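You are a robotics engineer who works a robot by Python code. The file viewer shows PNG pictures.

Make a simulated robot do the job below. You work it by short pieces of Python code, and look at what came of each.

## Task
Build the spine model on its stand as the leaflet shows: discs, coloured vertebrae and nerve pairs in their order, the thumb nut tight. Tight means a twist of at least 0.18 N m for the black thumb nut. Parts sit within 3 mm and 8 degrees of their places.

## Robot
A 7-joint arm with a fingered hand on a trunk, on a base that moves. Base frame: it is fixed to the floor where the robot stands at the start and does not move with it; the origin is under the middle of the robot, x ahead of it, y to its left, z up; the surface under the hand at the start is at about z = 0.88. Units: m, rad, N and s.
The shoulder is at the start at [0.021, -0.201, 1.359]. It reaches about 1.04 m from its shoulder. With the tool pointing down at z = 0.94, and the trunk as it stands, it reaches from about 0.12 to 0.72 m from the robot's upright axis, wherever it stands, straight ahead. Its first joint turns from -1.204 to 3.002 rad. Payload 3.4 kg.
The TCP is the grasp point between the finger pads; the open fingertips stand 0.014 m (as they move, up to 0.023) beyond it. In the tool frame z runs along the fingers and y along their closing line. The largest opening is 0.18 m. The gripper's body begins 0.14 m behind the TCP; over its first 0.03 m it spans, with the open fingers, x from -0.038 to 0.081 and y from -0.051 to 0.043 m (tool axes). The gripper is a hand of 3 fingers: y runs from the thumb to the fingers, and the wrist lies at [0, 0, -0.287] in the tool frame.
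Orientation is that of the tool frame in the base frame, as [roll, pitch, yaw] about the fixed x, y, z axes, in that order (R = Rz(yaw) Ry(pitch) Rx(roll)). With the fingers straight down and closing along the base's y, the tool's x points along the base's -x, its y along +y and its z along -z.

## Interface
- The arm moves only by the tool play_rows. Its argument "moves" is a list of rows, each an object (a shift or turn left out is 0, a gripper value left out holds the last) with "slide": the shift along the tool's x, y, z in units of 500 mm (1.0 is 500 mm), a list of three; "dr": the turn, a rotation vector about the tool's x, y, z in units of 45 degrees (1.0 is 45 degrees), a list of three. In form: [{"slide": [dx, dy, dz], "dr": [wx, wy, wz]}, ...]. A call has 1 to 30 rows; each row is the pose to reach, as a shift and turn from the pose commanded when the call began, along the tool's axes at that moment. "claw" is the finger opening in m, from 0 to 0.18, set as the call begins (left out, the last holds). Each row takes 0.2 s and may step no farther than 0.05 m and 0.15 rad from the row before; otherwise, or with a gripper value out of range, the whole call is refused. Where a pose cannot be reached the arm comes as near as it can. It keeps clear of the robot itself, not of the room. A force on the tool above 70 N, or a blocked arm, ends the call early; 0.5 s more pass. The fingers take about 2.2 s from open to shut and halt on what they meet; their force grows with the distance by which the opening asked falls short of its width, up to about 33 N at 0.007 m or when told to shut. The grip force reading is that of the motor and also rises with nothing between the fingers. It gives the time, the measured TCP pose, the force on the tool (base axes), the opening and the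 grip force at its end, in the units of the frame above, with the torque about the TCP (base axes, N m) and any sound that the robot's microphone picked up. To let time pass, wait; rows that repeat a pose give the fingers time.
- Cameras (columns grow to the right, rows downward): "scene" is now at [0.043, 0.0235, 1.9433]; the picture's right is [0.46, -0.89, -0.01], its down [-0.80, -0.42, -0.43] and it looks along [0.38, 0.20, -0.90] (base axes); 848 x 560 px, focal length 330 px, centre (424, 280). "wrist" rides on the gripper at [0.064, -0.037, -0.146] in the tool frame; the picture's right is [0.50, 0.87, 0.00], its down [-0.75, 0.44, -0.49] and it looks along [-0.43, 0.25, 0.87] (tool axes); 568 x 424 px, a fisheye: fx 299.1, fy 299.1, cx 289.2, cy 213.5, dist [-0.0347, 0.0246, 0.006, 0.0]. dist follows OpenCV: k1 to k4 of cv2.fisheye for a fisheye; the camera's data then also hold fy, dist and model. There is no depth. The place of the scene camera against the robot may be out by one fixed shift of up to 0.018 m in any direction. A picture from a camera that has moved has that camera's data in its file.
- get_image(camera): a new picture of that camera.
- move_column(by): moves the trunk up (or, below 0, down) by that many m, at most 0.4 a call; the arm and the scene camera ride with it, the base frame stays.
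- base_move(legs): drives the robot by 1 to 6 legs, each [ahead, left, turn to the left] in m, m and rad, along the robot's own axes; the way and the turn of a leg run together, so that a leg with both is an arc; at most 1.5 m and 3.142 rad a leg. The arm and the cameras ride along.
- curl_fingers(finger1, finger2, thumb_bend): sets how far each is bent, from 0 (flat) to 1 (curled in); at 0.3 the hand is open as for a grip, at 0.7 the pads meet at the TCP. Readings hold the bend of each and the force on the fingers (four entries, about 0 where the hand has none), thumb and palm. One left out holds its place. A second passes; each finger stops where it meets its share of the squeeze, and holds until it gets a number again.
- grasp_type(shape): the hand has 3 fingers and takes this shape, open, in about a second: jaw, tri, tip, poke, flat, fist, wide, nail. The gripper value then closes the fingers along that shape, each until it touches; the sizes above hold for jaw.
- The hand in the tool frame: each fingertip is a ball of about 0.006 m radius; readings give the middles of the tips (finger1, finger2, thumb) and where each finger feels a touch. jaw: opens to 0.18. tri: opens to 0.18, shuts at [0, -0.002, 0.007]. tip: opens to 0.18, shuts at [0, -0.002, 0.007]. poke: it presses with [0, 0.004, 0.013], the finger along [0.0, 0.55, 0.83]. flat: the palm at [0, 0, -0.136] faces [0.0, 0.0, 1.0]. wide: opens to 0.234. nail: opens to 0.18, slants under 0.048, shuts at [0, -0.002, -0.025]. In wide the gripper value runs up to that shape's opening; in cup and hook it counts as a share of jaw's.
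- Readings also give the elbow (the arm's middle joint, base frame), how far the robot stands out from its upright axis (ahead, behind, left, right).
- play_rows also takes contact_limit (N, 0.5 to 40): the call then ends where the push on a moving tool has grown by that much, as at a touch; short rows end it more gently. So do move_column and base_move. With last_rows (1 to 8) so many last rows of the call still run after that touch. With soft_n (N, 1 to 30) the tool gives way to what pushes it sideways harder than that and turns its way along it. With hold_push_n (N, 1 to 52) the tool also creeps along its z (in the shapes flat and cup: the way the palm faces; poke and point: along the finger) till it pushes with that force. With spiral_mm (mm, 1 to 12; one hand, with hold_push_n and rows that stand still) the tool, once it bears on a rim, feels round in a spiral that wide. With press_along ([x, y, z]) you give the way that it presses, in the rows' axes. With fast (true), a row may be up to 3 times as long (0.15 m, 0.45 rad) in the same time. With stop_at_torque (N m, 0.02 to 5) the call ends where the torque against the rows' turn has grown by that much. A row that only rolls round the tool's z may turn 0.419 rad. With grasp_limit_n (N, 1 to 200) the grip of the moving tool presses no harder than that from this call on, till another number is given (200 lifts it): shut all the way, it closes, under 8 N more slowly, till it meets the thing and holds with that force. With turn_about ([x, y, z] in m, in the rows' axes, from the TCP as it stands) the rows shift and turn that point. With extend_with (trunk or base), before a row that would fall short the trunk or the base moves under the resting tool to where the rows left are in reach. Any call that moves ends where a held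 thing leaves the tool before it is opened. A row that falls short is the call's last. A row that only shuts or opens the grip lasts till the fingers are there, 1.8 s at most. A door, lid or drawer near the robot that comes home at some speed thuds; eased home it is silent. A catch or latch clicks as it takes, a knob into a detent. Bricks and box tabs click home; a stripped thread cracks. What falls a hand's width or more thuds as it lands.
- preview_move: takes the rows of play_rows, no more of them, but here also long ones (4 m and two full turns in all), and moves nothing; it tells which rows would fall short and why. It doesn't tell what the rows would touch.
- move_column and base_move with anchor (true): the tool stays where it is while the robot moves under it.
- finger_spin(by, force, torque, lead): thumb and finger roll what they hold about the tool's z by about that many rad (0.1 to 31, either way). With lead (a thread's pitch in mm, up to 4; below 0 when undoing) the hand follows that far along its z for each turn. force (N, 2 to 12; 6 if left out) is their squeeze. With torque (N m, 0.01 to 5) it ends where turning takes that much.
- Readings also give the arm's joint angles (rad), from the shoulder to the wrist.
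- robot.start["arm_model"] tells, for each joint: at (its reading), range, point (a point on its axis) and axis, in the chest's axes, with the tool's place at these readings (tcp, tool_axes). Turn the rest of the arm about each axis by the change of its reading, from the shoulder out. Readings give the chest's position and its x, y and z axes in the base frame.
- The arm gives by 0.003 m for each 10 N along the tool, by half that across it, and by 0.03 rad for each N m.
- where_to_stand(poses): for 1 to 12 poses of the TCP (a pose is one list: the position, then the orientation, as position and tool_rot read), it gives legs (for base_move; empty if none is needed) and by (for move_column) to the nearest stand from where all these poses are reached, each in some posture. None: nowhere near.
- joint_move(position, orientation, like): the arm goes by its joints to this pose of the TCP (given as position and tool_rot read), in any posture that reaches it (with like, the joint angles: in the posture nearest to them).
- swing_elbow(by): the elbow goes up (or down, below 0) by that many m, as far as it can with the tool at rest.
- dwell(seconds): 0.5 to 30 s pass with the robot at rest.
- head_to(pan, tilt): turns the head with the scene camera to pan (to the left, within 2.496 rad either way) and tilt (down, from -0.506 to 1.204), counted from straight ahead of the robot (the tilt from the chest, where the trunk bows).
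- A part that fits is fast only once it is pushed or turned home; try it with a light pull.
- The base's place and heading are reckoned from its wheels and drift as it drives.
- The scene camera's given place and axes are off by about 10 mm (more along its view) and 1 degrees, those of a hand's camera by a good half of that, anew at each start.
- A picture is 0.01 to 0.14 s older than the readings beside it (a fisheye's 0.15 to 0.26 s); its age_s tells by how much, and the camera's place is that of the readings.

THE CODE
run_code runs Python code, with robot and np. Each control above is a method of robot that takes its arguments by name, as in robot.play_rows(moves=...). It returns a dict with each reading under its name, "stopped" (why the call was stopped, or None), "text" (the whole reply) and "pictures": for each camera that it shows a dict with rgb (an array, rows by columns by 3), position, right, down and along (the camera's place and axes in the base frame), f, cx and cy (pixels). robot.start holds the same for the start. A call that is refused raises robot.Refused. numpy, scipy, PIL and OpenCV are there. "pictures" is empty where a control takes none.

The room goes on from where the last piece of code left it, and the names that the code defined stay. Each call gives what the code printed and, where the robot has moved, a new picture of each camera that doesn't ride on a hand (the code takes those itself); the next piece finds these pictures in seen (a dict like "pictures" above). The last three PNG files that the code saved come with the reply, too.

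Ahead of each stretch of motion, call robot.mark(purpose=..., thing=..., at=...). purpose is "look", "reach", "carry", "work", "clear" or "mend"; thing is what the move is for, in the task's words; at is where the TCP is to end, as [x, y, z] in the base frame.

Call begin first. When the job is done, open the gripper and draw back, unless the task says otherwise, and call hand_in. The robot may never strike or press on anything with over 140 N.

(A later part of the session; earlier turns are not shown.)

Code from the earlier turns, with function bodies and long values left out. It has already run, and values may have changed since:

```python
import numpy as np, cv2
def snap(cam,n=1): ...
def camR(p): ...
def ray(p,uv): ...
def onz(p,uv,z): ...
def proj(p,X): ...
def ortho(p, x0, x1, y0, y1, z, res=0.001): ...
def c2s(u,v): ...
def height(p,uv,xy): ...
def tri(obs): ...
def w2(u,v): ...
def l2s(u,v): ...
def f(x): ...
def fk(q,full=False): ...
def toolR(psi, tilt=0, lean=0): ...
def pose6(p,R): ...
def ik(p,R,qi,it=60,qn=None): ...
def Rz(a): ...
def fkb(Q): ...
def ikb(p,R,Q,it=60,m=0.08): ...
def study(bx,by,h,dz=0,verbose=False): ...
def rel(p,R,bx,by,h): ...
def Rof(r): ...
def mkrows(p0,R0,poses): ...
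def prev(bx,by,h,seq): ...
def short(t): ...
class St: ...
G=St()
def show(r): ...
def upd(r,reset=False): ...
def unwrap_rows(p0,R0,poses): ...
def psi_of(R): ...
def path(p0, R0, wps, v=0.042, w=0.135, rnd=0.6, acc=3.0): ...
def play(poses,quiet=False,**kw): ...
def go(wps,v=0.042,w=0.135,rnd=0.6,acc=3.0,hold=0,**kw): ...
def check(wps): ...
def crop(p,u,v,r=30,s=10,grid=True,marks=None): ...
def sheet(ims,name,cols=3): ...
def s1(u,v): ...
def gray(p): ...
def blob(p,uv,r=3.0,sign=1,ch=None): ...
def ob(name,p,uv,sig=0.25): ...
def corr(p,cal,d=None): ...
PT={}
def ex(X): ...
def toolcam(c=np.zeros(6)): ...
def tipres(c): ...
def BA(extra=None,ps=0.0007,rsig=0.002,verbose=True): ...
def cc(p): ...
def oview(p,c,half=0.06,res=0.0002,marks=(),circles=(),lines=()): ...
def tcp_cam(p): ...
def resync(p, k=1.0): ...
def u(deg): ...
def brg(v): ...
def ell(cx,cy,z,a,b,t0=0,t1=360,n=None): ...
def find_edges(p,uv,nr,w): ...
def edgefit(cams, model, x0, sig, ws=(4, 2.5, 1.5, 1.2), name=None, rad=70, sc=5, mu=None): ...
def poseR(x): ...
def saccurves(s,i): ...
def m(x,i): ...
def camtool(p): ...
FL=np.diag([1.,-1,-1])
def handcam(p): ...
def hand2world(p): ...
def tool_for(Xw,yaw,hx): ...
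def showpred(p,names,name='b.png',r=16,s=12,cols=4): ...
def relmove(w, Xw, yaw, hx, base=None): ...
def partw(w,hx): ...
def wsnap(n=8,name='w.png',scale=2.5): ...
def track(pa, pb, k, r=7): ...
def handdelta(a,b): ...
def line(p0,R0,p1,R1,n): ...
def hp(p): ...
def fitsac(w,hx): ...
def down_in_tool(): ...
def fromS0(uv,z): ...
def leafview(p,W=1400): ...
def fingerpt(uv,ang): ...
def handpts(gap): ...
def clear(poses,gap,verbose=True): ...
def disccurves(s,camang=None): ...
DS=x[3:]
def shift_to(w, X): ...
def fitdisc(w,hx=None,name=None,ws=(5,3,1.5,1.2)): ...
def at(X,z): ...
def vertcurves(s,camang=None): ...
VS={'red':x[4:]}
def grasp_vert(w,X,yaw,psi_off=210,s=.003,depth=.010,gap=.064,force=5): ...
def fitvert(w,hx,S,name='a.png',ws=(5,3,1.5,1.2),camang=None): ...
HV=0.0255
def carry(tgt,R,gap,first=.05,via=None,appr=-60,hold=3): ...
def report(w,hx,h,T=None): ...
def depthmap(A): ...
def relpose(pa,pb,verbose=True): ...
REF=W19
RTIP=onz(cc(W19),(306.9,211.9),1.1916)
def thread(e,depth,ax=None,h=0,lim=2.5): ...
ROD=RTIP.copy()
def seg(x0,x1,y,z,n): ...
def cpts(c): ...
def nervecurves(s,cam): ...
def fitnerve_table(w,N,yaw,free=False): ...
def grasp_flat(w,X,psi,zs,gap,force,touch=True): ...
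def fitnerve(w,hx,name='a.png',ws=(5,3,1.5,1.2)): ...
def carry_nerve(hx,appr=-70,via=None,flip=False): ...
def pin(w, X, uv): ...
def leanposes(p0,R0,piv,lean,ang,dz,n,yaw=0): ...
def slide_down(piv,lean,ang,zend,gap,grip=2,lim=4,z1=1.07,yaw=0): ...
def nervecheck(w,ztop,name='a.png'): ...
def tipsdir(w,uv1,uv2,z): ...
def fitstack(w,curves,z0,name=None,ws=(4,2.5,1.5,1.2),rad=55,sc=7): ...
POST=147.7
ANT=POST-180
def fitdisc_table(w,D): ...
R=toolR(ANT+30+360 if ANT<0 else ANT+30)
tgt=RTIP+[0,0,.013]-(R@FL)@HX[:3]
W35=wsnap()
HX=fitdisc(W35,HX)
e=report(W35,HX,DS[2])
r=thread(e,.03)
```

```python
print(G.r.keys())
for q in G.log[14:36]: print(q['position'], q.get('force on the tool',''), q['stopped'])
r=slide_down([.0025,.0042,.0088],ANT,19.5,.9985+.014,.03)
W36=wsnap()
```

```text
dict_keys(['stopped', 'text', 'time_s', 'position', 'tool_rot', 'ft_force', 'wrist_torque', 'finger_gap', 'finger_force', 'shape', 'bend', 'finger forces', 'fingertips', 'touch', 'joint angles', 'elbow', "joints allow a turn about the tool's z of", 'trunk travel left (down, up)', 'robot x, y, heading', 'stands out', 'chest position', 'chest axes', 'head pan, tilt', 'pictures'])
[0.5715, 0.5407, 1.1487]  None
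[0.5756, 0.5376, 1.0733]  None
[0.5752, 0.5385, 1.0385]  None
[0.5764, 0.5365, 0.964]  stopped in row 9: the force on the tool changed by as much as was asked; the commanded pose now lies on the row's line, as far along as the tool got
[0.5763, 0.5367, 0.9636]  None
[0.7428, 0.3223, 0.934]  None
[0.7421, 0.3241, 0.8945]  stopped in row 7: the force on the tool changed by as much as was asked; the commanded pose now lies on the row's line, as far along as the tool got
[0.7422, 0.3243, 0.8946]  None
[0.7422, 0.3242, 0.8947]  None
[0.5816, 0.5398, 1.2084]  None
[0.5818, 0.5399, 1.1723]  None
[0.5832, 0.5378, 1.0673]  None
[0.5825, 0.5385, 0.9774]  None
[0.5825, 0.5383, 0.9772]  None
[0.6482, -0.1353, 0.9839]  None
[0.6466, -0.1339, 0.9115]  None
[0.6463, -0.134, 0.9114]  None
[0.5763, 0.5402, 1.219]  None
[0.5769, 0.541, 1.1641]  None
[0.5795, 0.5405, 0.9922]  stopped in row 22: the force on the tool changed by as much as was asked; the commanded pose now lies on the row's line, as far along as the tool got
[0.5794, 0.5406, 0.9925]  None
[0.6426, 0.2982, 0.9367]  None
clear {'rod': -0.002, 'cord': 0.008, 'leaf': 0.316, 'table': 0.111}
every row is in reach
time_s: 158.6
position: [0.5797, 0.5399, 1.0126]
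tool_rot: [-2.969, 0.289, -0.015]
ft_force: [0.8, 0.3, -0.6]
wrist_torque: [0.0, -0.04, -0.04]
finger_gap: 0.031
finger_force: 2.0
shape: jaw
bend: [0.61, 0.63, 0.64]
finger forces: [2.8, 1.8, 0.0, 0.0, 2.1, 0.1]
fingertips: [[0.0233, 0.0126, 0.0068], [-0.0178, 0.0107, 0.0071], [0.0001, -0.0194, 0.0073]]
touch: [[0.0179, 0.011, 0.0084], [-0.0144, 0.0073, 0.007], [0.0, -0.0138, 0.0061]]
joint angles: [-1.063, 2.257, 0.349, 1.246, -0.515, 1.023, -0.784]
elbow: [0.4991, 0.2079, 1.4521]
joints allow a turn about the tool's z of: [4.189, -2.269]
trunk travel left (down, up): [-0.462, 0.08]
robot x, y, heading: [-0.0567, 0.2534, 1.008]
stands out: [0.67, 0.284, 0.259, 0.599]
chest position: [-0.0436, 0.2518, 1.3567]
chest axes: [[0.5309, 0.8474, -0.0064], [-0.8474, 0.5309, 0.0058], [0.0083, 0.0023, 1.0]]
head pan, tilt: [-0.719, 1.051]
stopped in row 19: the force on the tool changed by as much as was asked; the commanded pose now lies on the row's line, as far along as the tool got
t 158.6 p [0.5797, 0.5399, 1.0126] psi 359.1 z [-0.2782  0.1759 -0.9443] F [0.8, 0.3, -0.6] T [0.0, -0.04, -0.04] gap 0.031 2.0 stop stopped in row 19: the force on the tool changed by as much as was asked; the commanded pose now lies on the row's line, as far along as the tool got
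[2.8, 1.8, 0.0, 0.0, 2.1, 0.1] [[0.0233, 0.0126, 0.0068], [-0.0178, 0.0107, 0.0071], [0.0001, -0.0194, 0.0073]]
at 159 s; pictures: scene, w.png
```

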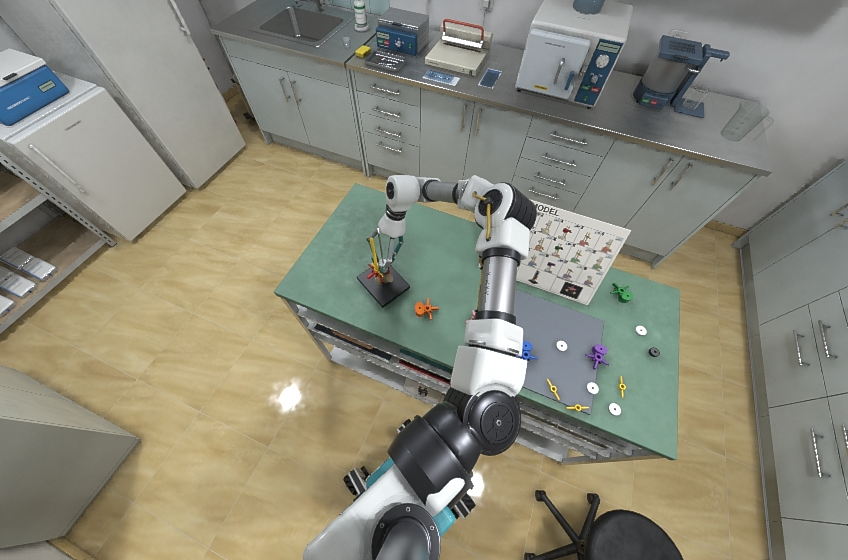

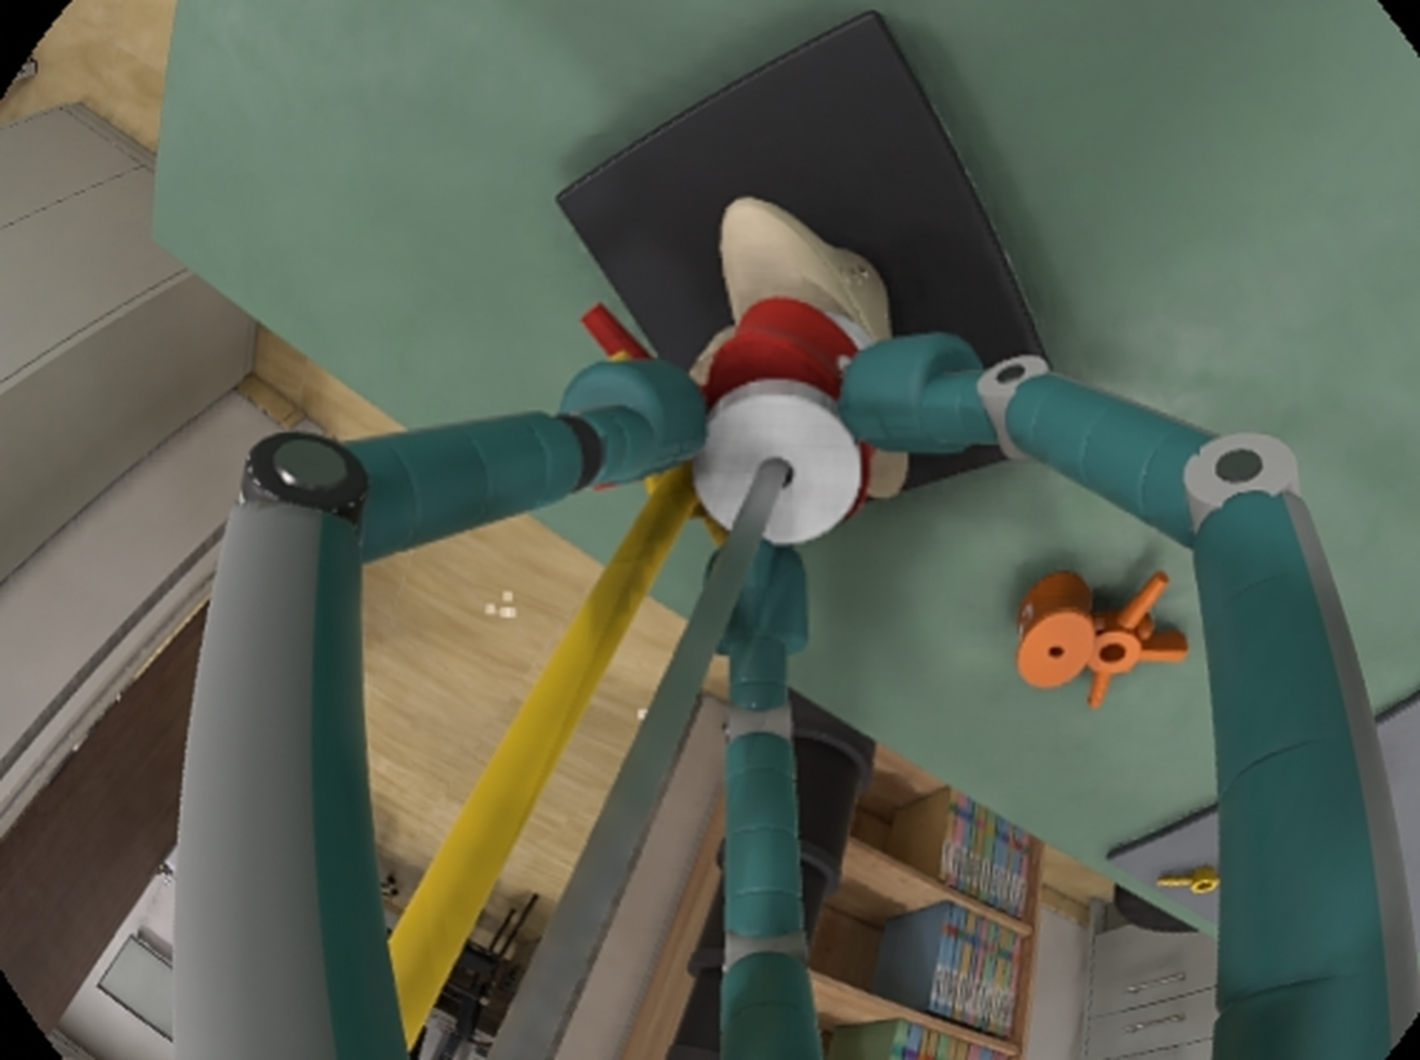

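```python
p0=G.pc.copy();R0=G.Rc.copy();a=u(ANT)
O=PT['org'];pb=brg(PT['orgR']-O);print(pb)
Rg=toolR(pb+210)
hov=at(O+.003*u(pb),.972)
wp=[(p0+[0,0,.014]+.010*a,R0),(p0+[0,0,.035]+.09*a,R0),(np.array([.635,.415,1.03]),toolR(425,6,ANT)),(hov+[0.01,0,.015],Rg),(hov,Rg)]
ps=path(p0,R0,wp,rnd=.4);print(len(ps));clear(ps[:4],.046);clear(ps[4:],.064);print(check(wp))
for p,R in ps[:8]: print(p.round(3),end=' ');clear([(p,R)],.046)
```

```text
-65.60656571288835
25
clear {'rod': 0.005, 'cord': 0.017, 'leaf': 0.25, 'table': 0.114}
clear {'rod': 0.036, 'cord': 0.057, 'leaf': 0.219, 'table': 0.077}
every row is in reach
[0.585 0.536 1.019] clear {'rod': 0.005, 'cord': 0.017, 'leaf': 0.309, 'table': 0.114}
[0.606 0.524 1.032] clear {'rod': 0.017, 'cord': 0.034, 'leaf': 0.293, 'table': 0.127}
[0.637 0.503 1.042] clear {'rod': 0.044, 'cord': 0.068, 'leaf': 0.265, 'table': 0.138}
[0.654 0.488 1.046] clear {'rod': 0.061, 'cord': 0.086, 'leaf': 0.25, 'table': 0.143}
[0.653 0.48  1.045] clear {'rod': 0.058, 'cord': 0.083, 'leaf': 0.249, 'table': 0.142}
[0.65  0.471 1.043] clear {'rod': 0.054, 'cord': 0.08, 'leaf': 0.25, 'table': 0.14}
[0.648 0.463 1.041] clear {'rod': 0.047, 'cord': 0.073, 'leaf': 0.252, 'table': 0.139}
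[0.646 0.455 1.039] clear {'rod': 0.041, 'cord': 0.067, 'leaf': 0.255, 'table': 0.138}
at 159 s; pictures: scene
```

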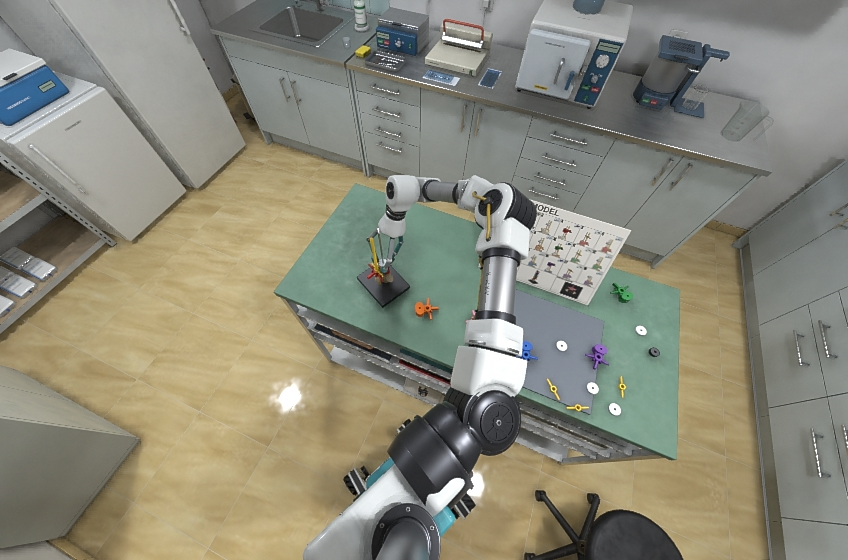

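```python
robot.mark(purpose='clear',thing='disc 2',at=[float(v) for v in wp[1][0]])
r=play([(G.pc,G.Rc)]*2,claw=.046); print(r['finger forces'])
robot.mark(purpose='reach',thing='orange vertebra (L4)',at=[float(O[0]),float(O[1]),.9045])
r=play(ps+[ps[-1]]*3)
W37=wsnap()
def fitvert_table(w,k,pb,S0=(.025,.0164,.0035,-.006,.0131,.0062,-.0204,.028),ws=(6,4,2.5,1.5,1.2)):
    c=cc(w);ca=brg(c['position']-PT[k]-.028*u(pb))-pb
    x,sdv,info=edgefit([c],lambda x,i:(Rz(x[3]),x[:3],vertcurves(x[4:],ca)),np.r_[PT[k],np.radians(pb),S0],[.002,.002,.0002,.05,.003,.003,.0005,.002,.001,.001,.004,.0001],ws=ws,name='a.png',rad=55,sc=8)
    print(k,x[:3].round(4),np.degrees(x[3]).round(1),x[4:].round(4),info);VS[k]=x[4:];return x
VX=fitvert_table(W37,'org',pb)
```

```text
t 160.0 p [0.579, 0.54, 1.0148] psi 359.1 z [-0.278   0.1779 -0.944 ] F [-0.5, -0.1, 0.8] T [0.01, -0.01, -0.02] gap 0.0455 0.1 stop None
[0.0, 0.1, 0.0, 0.1, 0.0, 0.0]
t 165.7 p [0.5041, 0.378, 0.9738] psi 144.4 z [-0.0085  0.0053 -0.9999] F [1.0, 0.2, 0.8] T [0.0, -0.03, 0.0] gap 0.0456 0.0 stop None
org [0.5045 0.3793 0.9073] -65.1 [ 0.0238  0.0162  0.0035 -0.0065  0.0134  0.0061 -0.0213  0.028 ] [(np.float64(0.85), 0.19)]
at 166 s; pictures: scene, w.png, a.png
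```

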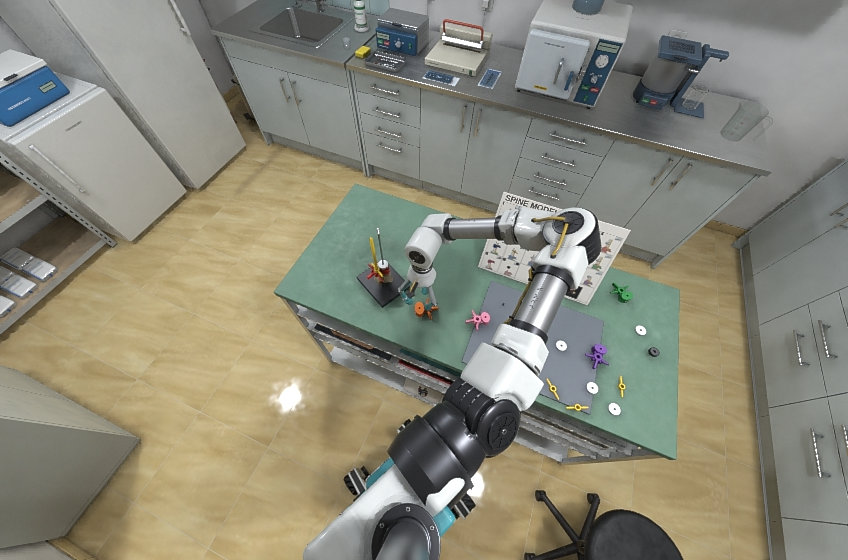

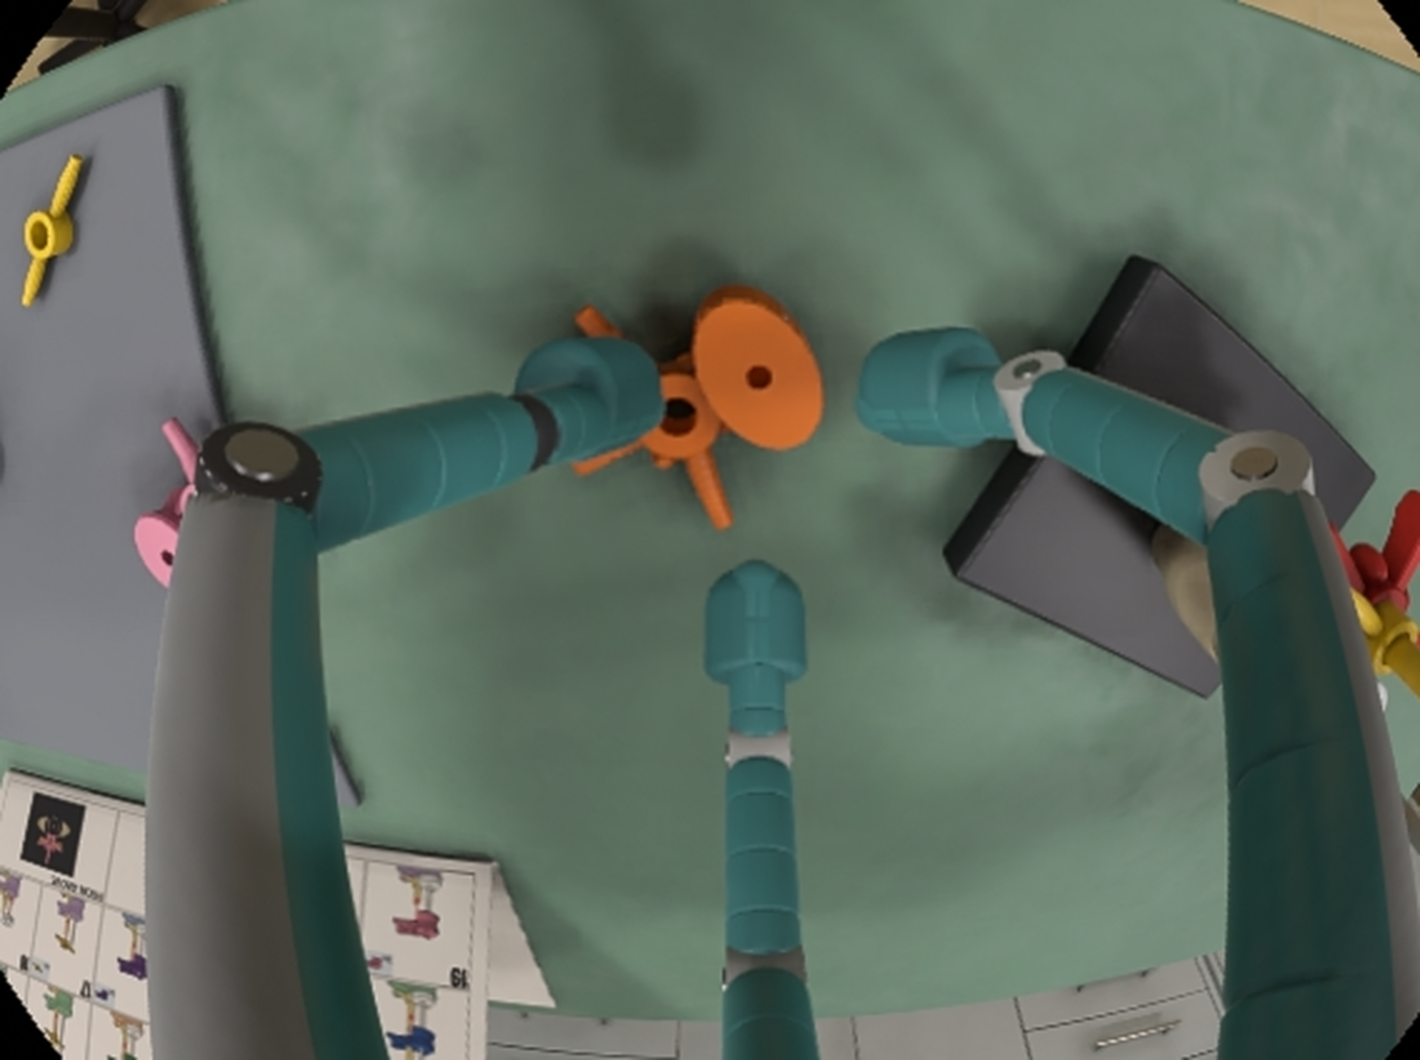

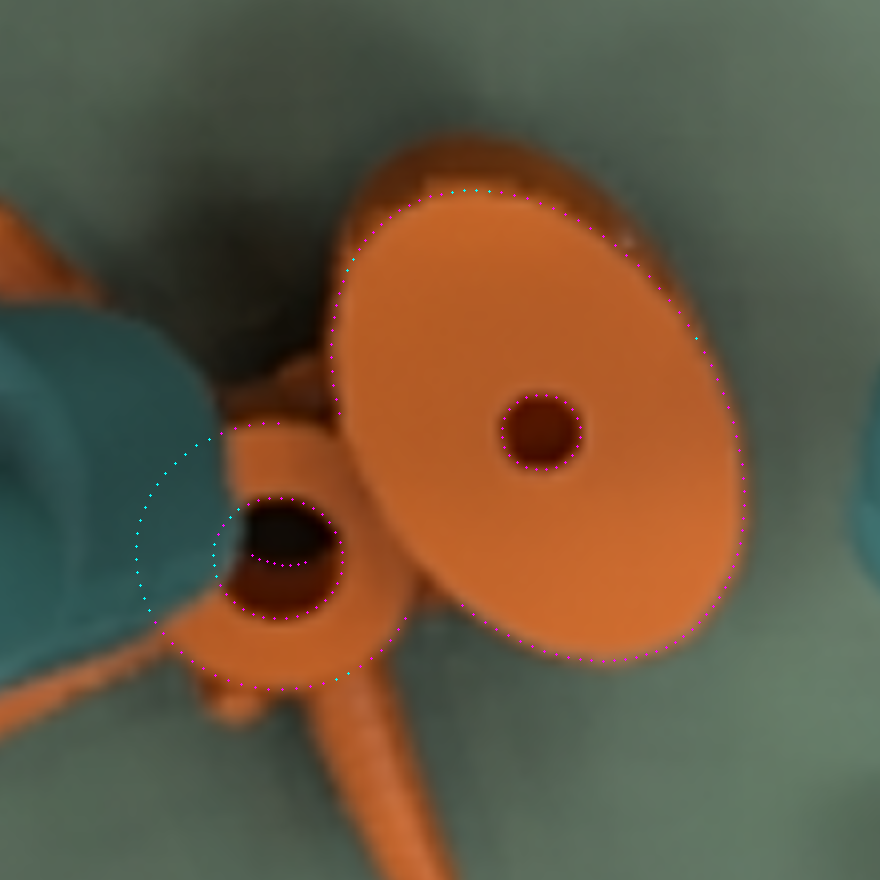

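```python
r=grasp_vert(W37,VX[:3],np.degrees(VX[3]),gap=.062)
W38=wsnap(); HX=fitvert(W38,np.r_[.003*u(-30)[:2],.003,0,0,np.radians(150)],VS['org'])
```

```text
t 167.4 p [0.5051, 0.3789, 0.9034] psi 144.9 z [ 0.0029 -0.0028 -1.    ] F [0.2, -0.2, -0.3] T [0.01, -0.03, 0.02] gap 0.0619 0.1 stop None
t 169.1 p [0.5048, 0.3788, 0.9032] psi 144.9 z [ 0.0029 -0.0028 -1.    ] F [-0.1, 0.1, 0.3] T [-0.02, 0.03, 0.01] gap 0.0363 4.8 stop None
[4.6, 4.0, 0.1, 0.0, 4.0, 0.0] [[0.0193, 0.0124, 0.0074], [-0.0209, 0.0121, 0.0065], [-0.0002, -0.0245, 0.0066]] [[0.0161, 0.0106, 0.0078], [-0.0168, 0.0109, 0.0064], [0.0005, -0.0199, 0.0072]]
vert [ 1.5 -1.9  3.1] [  0.5   0.3 149.1] [0.2 0.2 0.1] [(np.float64(0.97), 0.22)]
at 169 s; pictures: scene, w.png, a.png
```

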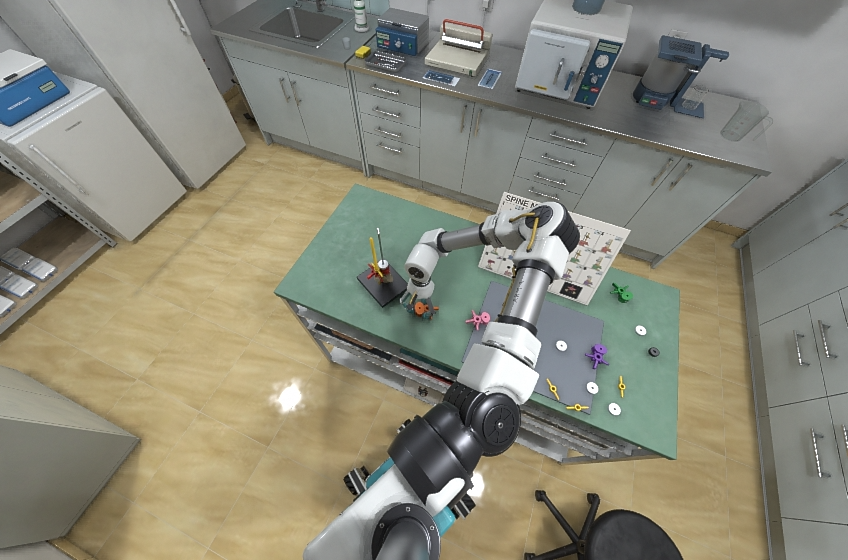

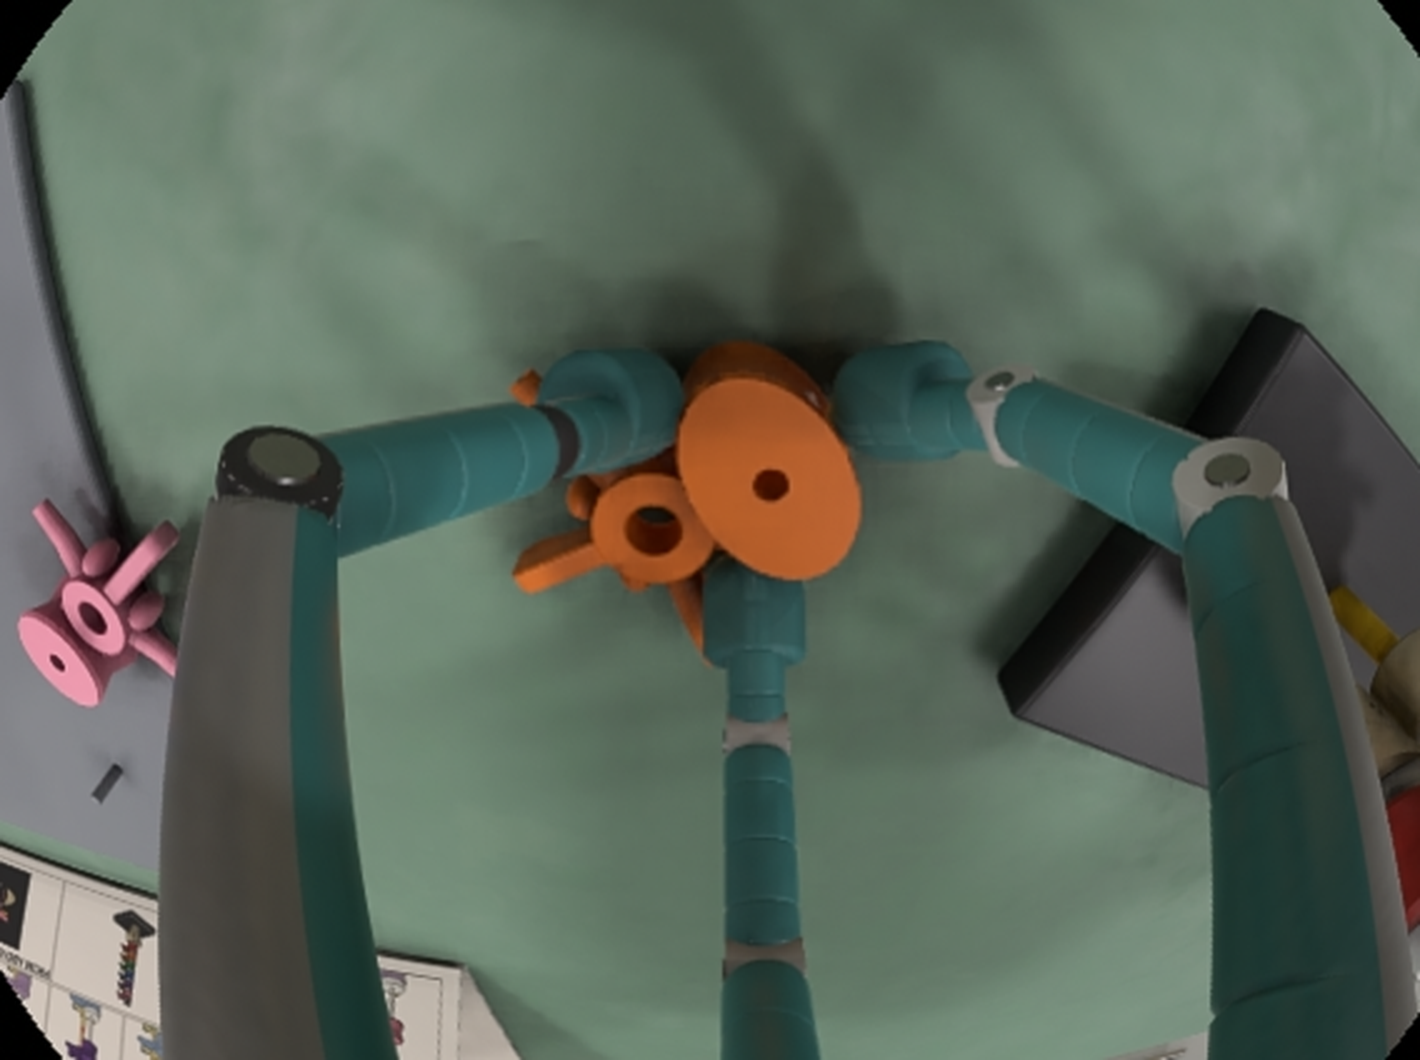

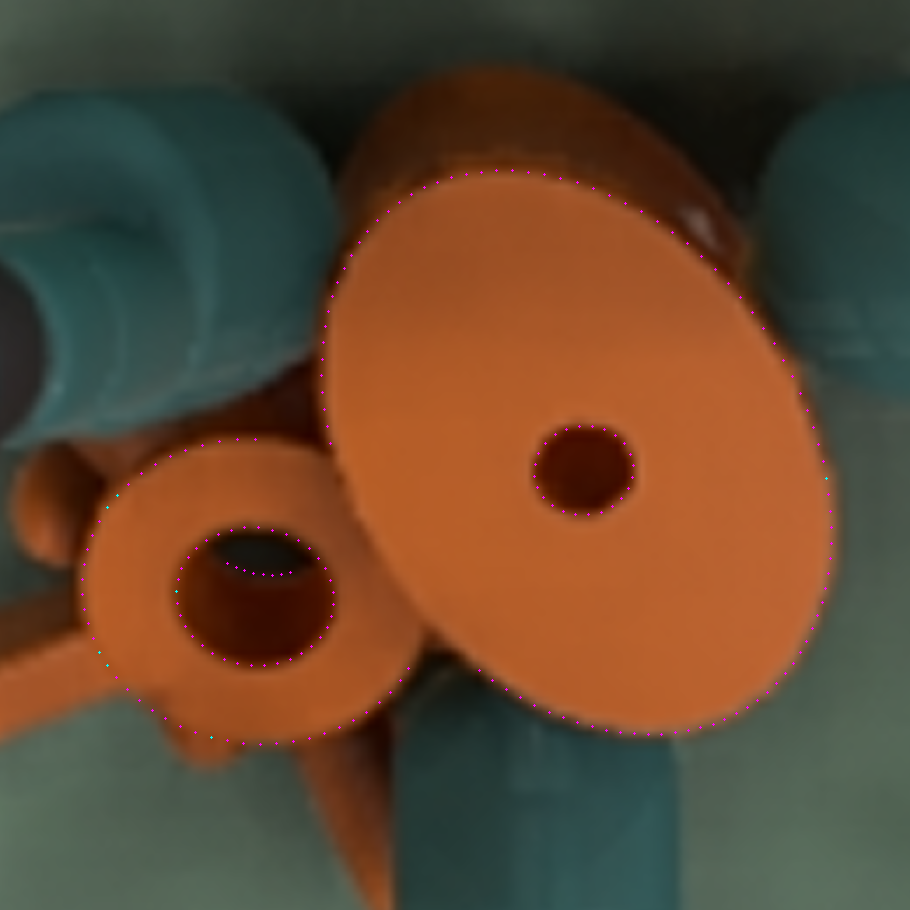

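```python
tgt,R=tool_for(RTIP+[0,0,HV+.006],POST,HX); tgt=tgt-[.0012,0,0]
robot.mark(purpose='carry',thing='orange vertebra (L4)',at=[float(ROD[0]),float(ROD[1]),1.028])
r=carry(tgt,R,.036,first=.04,appr=-105)
W39=wsnap(); HX=fitvert(W39,HX,VS['org']); relpose(REF,W39); e=report(W39,HX,HV)
showpred(W39,['RT','CT'])
```

```text
clear {'rod': 0.023, 'cord': 0.041, 'leaf': 0.246, 'table': 0.017}
every row is in reach 26
t 175.0 p [0.5793, 0.5402, 1.2218] psi 358.7 z [ 0.0038 -0.0077 -1.    ] F [0.1, 0.0, -1.5] T [0.01, -0.02, 0.02] gap 0.0363 4.8 stop None
vert [ 4.  -1.8 -2.4] [  6.5  11.  148.2] [0.4 0.3 0.2] [(np.float64(0.59), 0.26)]
relpose n 83 71 med 0.55 0.57 d [-0.8 -0.5  0.8 -0.  -0.1  0.6] sd [0.34 0.31 0.1  0.16 0.21 0.14]
offset [-2.81  1.63  3.94] axis [ 0.183 -0.108  0.977] yaw 146.8 hand-cmd [ 0.6 -1.1  2.9]
RT [303.  167.4]; CT [265.2 176.6];
at 175 s; pictures: scene, w.png, a.png, b.png
```

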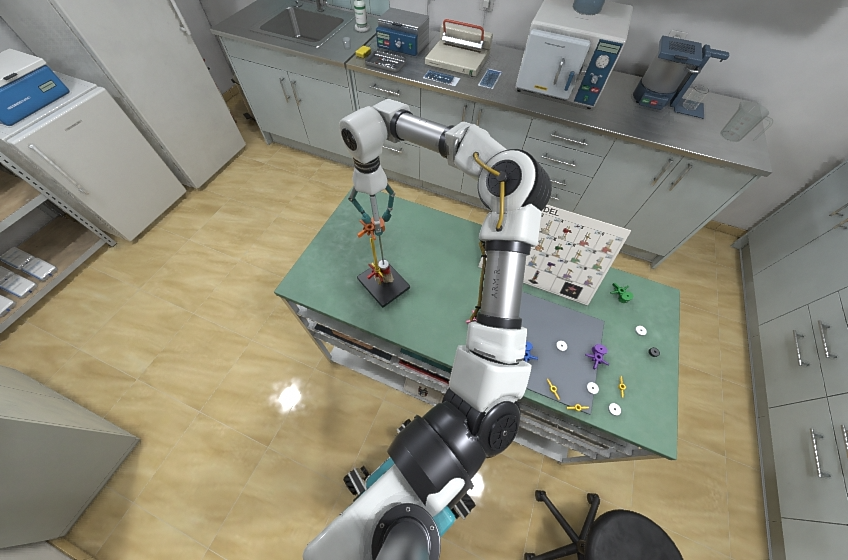

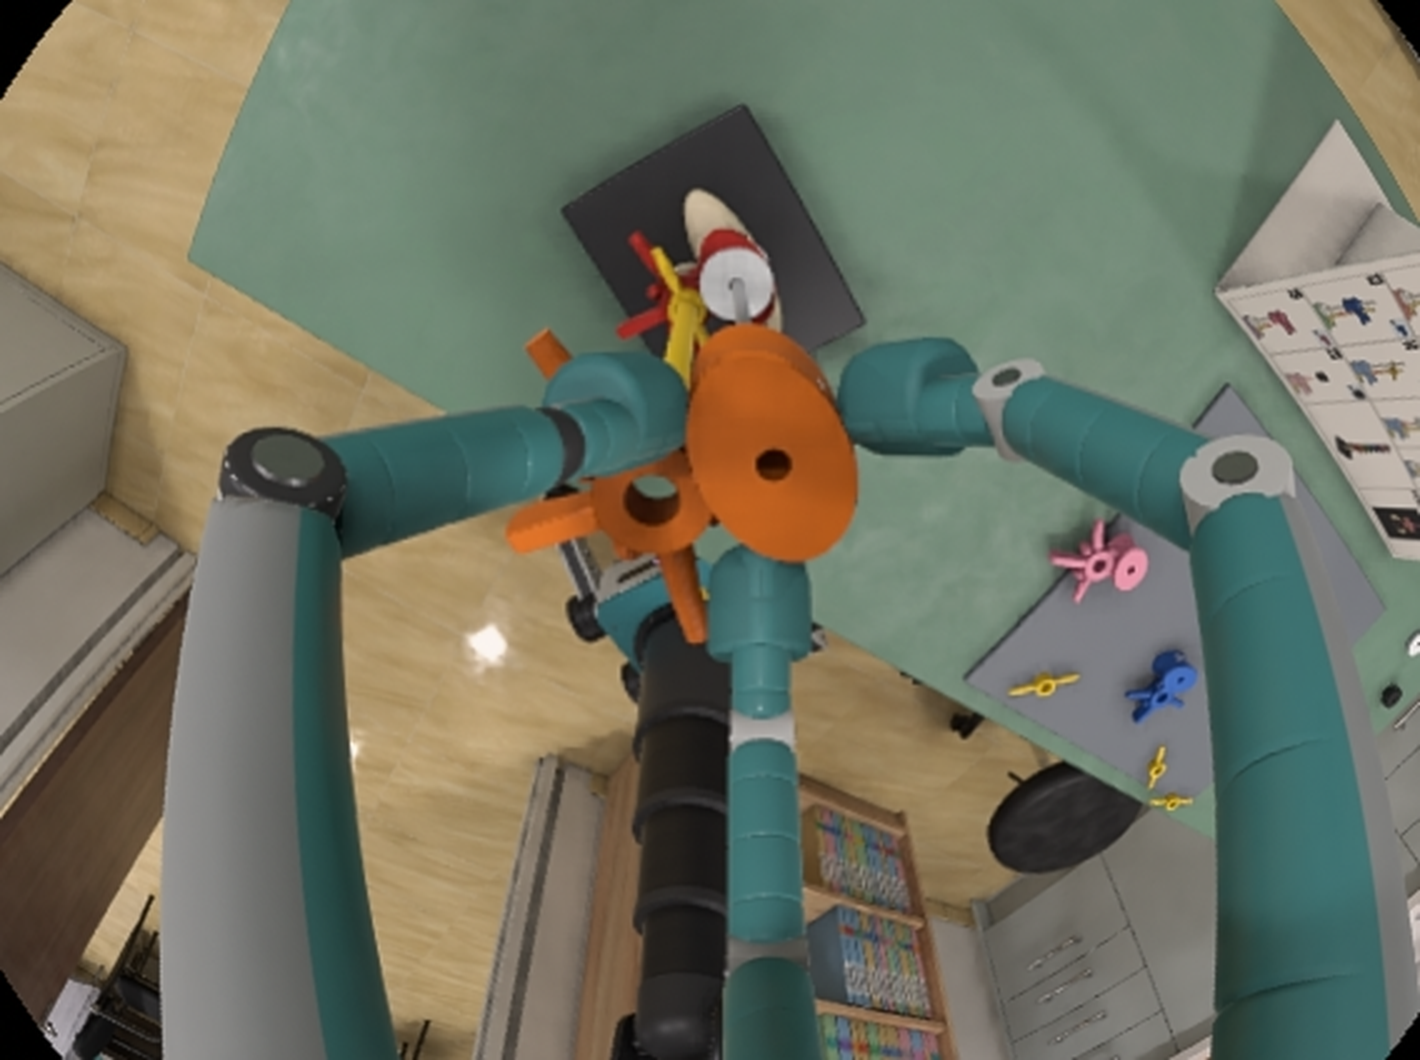

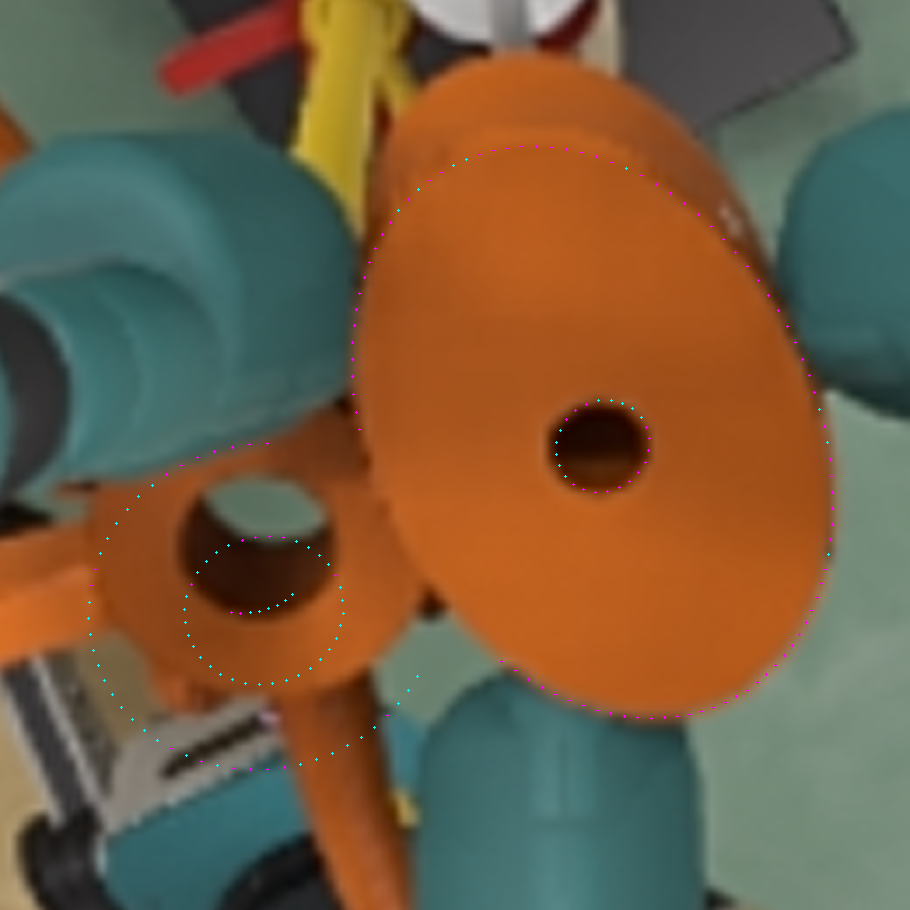

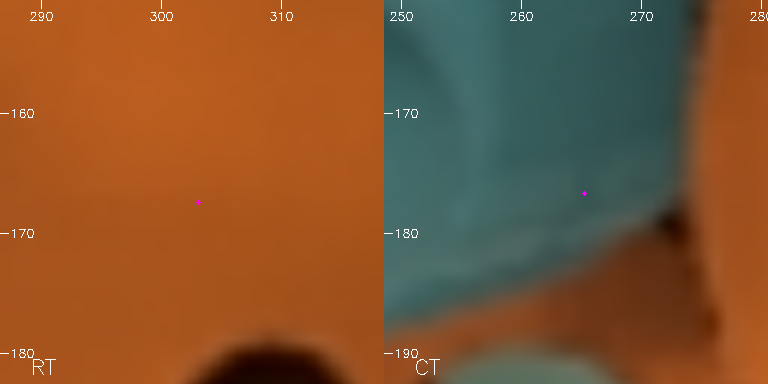

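```python
print(G.r['finger forces'],G.r['fingertips'],G.r['touch'])
best=[]
for tx,ty in [(-10,-17),(-5,-9),(-15,-25),(10,17),(5,9),(15,25),(0,-20),(-15,0),(0,20),(15,0)]:
    for z in (0,-.004):
        h0=np.r_[.002,-.001,z,np.radians([tx,ty,149])]
        def m(x,i):
            ca=brg(poseR(x).T@(handcam(W39)['position']-x[:3])-[.028,0,0]);return poseR(x),x[:3],vertcurves(VS['org'],ca)
        x,sdv,info=edgefit([handcam(W39)],m,h0,[.003]*3+[.1]*3,ws=(6,4,2.5,1.5,1.2))
        best.append((info[0][0],x));print(tx,ty,z,(x[:3]*1000).round(1),np.degrees(x[3:]).round(1),info)
best.sort(key=lambda t:-t[0]);HX=fitvert(W39,best[0][1],VS['org'],ws=(2,1.5,1.2));e=report(W39,HX,HV)
```

```text
[5.5, 3.6, 0.1, 0.1, 2.8, 0.1] [[0.0218, 0.0122, 0.0076], [-0.0192, 0.0116, 0.0076], [0.0005, -0.0229, 0.0056]] [[0.0175, 0.0108, 0.0066], [-0.0146, 0.0123, 0.0075], [0.0019, -0.0193, 0.0058]]
-10 -17 0 [ 4.  -1.3 -1.5] [  0.3   0.4 143.4] [(np.float64(0.84), 0.23)]
-10 -17 -0.004 [ 4.6 -0.8  0.1] [ -7.3 -10.5 140.2] [(np.float64(0.5), 0.29)]
-5 -9 0 [ 3.9 -1.4 -1.6] [  0.3   0.7 143.3] [(np.float64(0.87), 0.25)]
-5 -9 -0.004 [ 3.9 -1.4 -1.7] [  0.3   0.7 143.3] [(np.float64(0.88), 0.26)]
-15 -25 0 [ 3.6 -1.1 -1.6] [-19.5 -16.4 145.9] [(np.float64(0.26), 0.31)]
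-15 -25 -0.004 [ 2.9 -1.5 -3.2] [-17.9 -17.4 145.2] [(np.float64(0.23), 0.33)]
10 17 0 [ 5.5 -1.1  1.2] [ 14.8  19.  152.8] [(np.float64(0.54), 0.24)]
10 17 -0.004 [ 3.8 -1.9 -2.9] [  6.   11.6 148.2] [(np.float64(0.57), 0.24)]
5 9 0 [ 3.9 -1.9 -2.8] [  6.1  11.3 148.2] [(np.float64(0.59), 0.25)]
5 9 -0.004 [ 3.8 -1.9 -2.9] [  6.   11.5 148.2] [(np.float64(0.58), 0.24)]
15 25 0 [ 5.5 -1.1  1.2] [ 14.8  19.  152.8] [(np.float64(0.54), 0.24)]
15 25 -0.004 [ 5.5 -1.1  1.1] [ 14.6  19.1 152.8] [(np.float64(0.54), 0.23)]
0 -20 0 [ 4.3 -0.9 -0.2] [ -3.3  -5.6 140.8] [(np.float64(0.61), 0.24)]
0 -20 -0.004 [ 5.1 -0.   2.9] [ -4.8 -11.3 137.1] [(np.float64(0.61), 0.25)]
-15 0 0 [ 3.8 -1.9 -2.9] [  5.9  11.4 148.2] [(np.float64(0.59), 0.26)]
-15 0 -0.004 [ 3.9 -1.4 -1.7] [  0.2   0.8 143.3] [(np.float64(0.87), 0.25)]
0 20 0 [ 5.5 -1.1  1.1] [ 14.6  19.  152.8] [(np.float64(0.54), 0.23)]
0 20 -0.004 [ 3.8 -1.9 -3. ] [  5.9  11.7 148.2] [(np.float64(0.58), 0.25)]
15 0 0 [ 3.9 -1.9 -2.7] [  6.3  11.2 148.2] [(np.float64(0.59), 0.25)]
15 0 -0.004 [ 3.9 -1.4 -1.7] [  0.4   0.7 143.3] [(np.float64(0.88), 0.26)]
vert [ 3.9 -1.4 -1.7] [  0.3   0.8 143.3] [0.3 0.3 0.1] [(np.float64(0.88), 0.26)]
offset [ 1.59 -0.76  4.14] axis [0.009 0.003 1.   ] yaw 142.0 hand-cmd [ 0.6 -1.1  2.9]
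at 175 s; pictures: a.png
```

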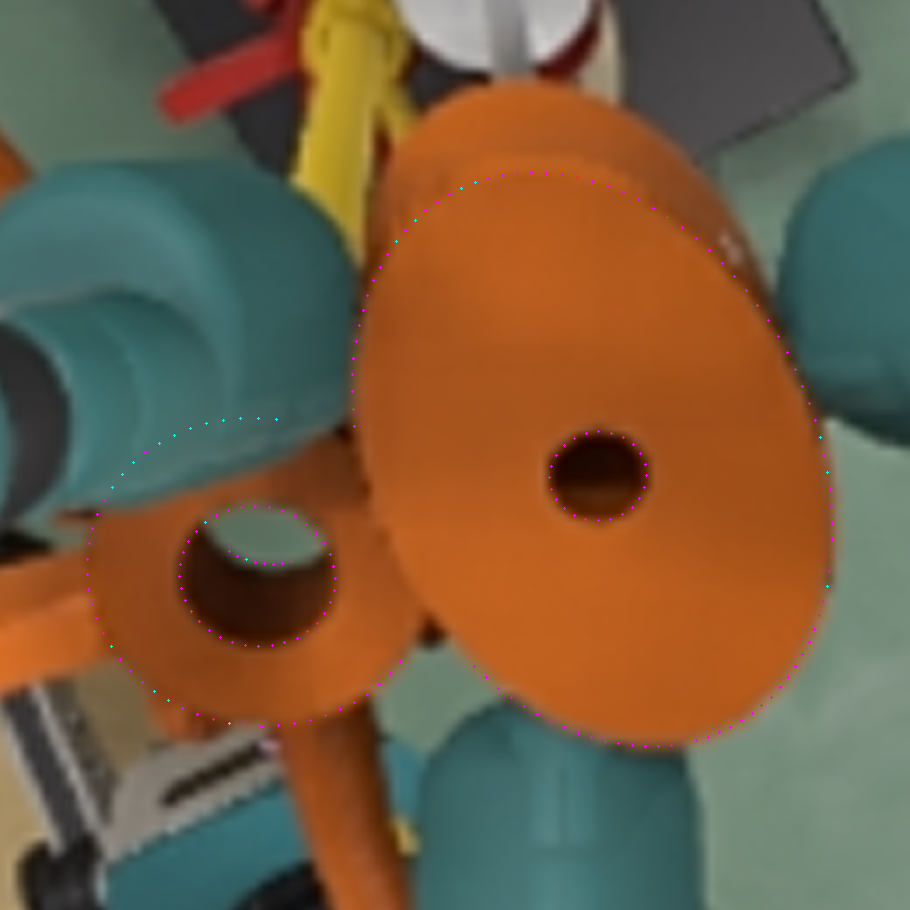

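```python
def thread(e,depth,ax=None,h=0,lim=2.5,yaw=0,cen=None):
    p0=G.pc.copy();R0=G.Rc.copy();c=-np.array([e[0],e[1],0]);gap=e[2];ps=[]
    zs=[min(.001,gap/4),gap*.5,gap-.0005,gap+.0015,gap+.004,gap+.008];z=zs[-1]
    while z<gap+depth-.001: z=min(z+.005,gap+depth);zs.append(z)
    off=np.zeros(3) if cen is None else at(cen,0)
    for z in zs:
        s=np.clip((z-gap-.003)/max(h,.01),0,1);cc_=c-(np.r_[ax[:2],0]*h*.5*s if ax is not None else 0)
        Q=Rz(np.radians(yaw)*np.clip((z-gap-.002)/.015,0,1))
        ps.append((p0+cc_+[0,0,-z]+off-Q@off,Q@R0))
    return play(ps,contact_limit=lim)
Xp,Rp=partw(W39,HX)
r=thread(e,.05,ax=Rp[:,2],h=HV,yaw=POST-brg(Rp[:,0]),cen=Xp-hand2world(W39)[1])
print(r['finger forces'],r['fingertips'])
W40=wsnap(); HX2=fitvert(W40,HX,VS['org'])
```

```text
t 178.6 p [0.576, 0.5399, 1.169] psi 4.2 z [-3.0e-04 -9.6e-03 -1.0e+00] F [0.3, -0.7, -0.4] T [0.0, 0.02, 0.0] gap 0.0347 5.0 stop None
[5.4, 3.7, 0.0, 0.0, 2.9, 0.0] [[0.0206, 0.0114, 0.0069], [-0.0201, 0.0109, 0.0066], [-0.0004, -0.023, 0.007]]
vert [ 3.7 -1.2 -1.5] [ -0.2   0.4 143. ] [0.3 0.3 0.2] [(np.float64(0.63), 0.25)]
at 179 s; pictures: scene, w.png, a.png
```

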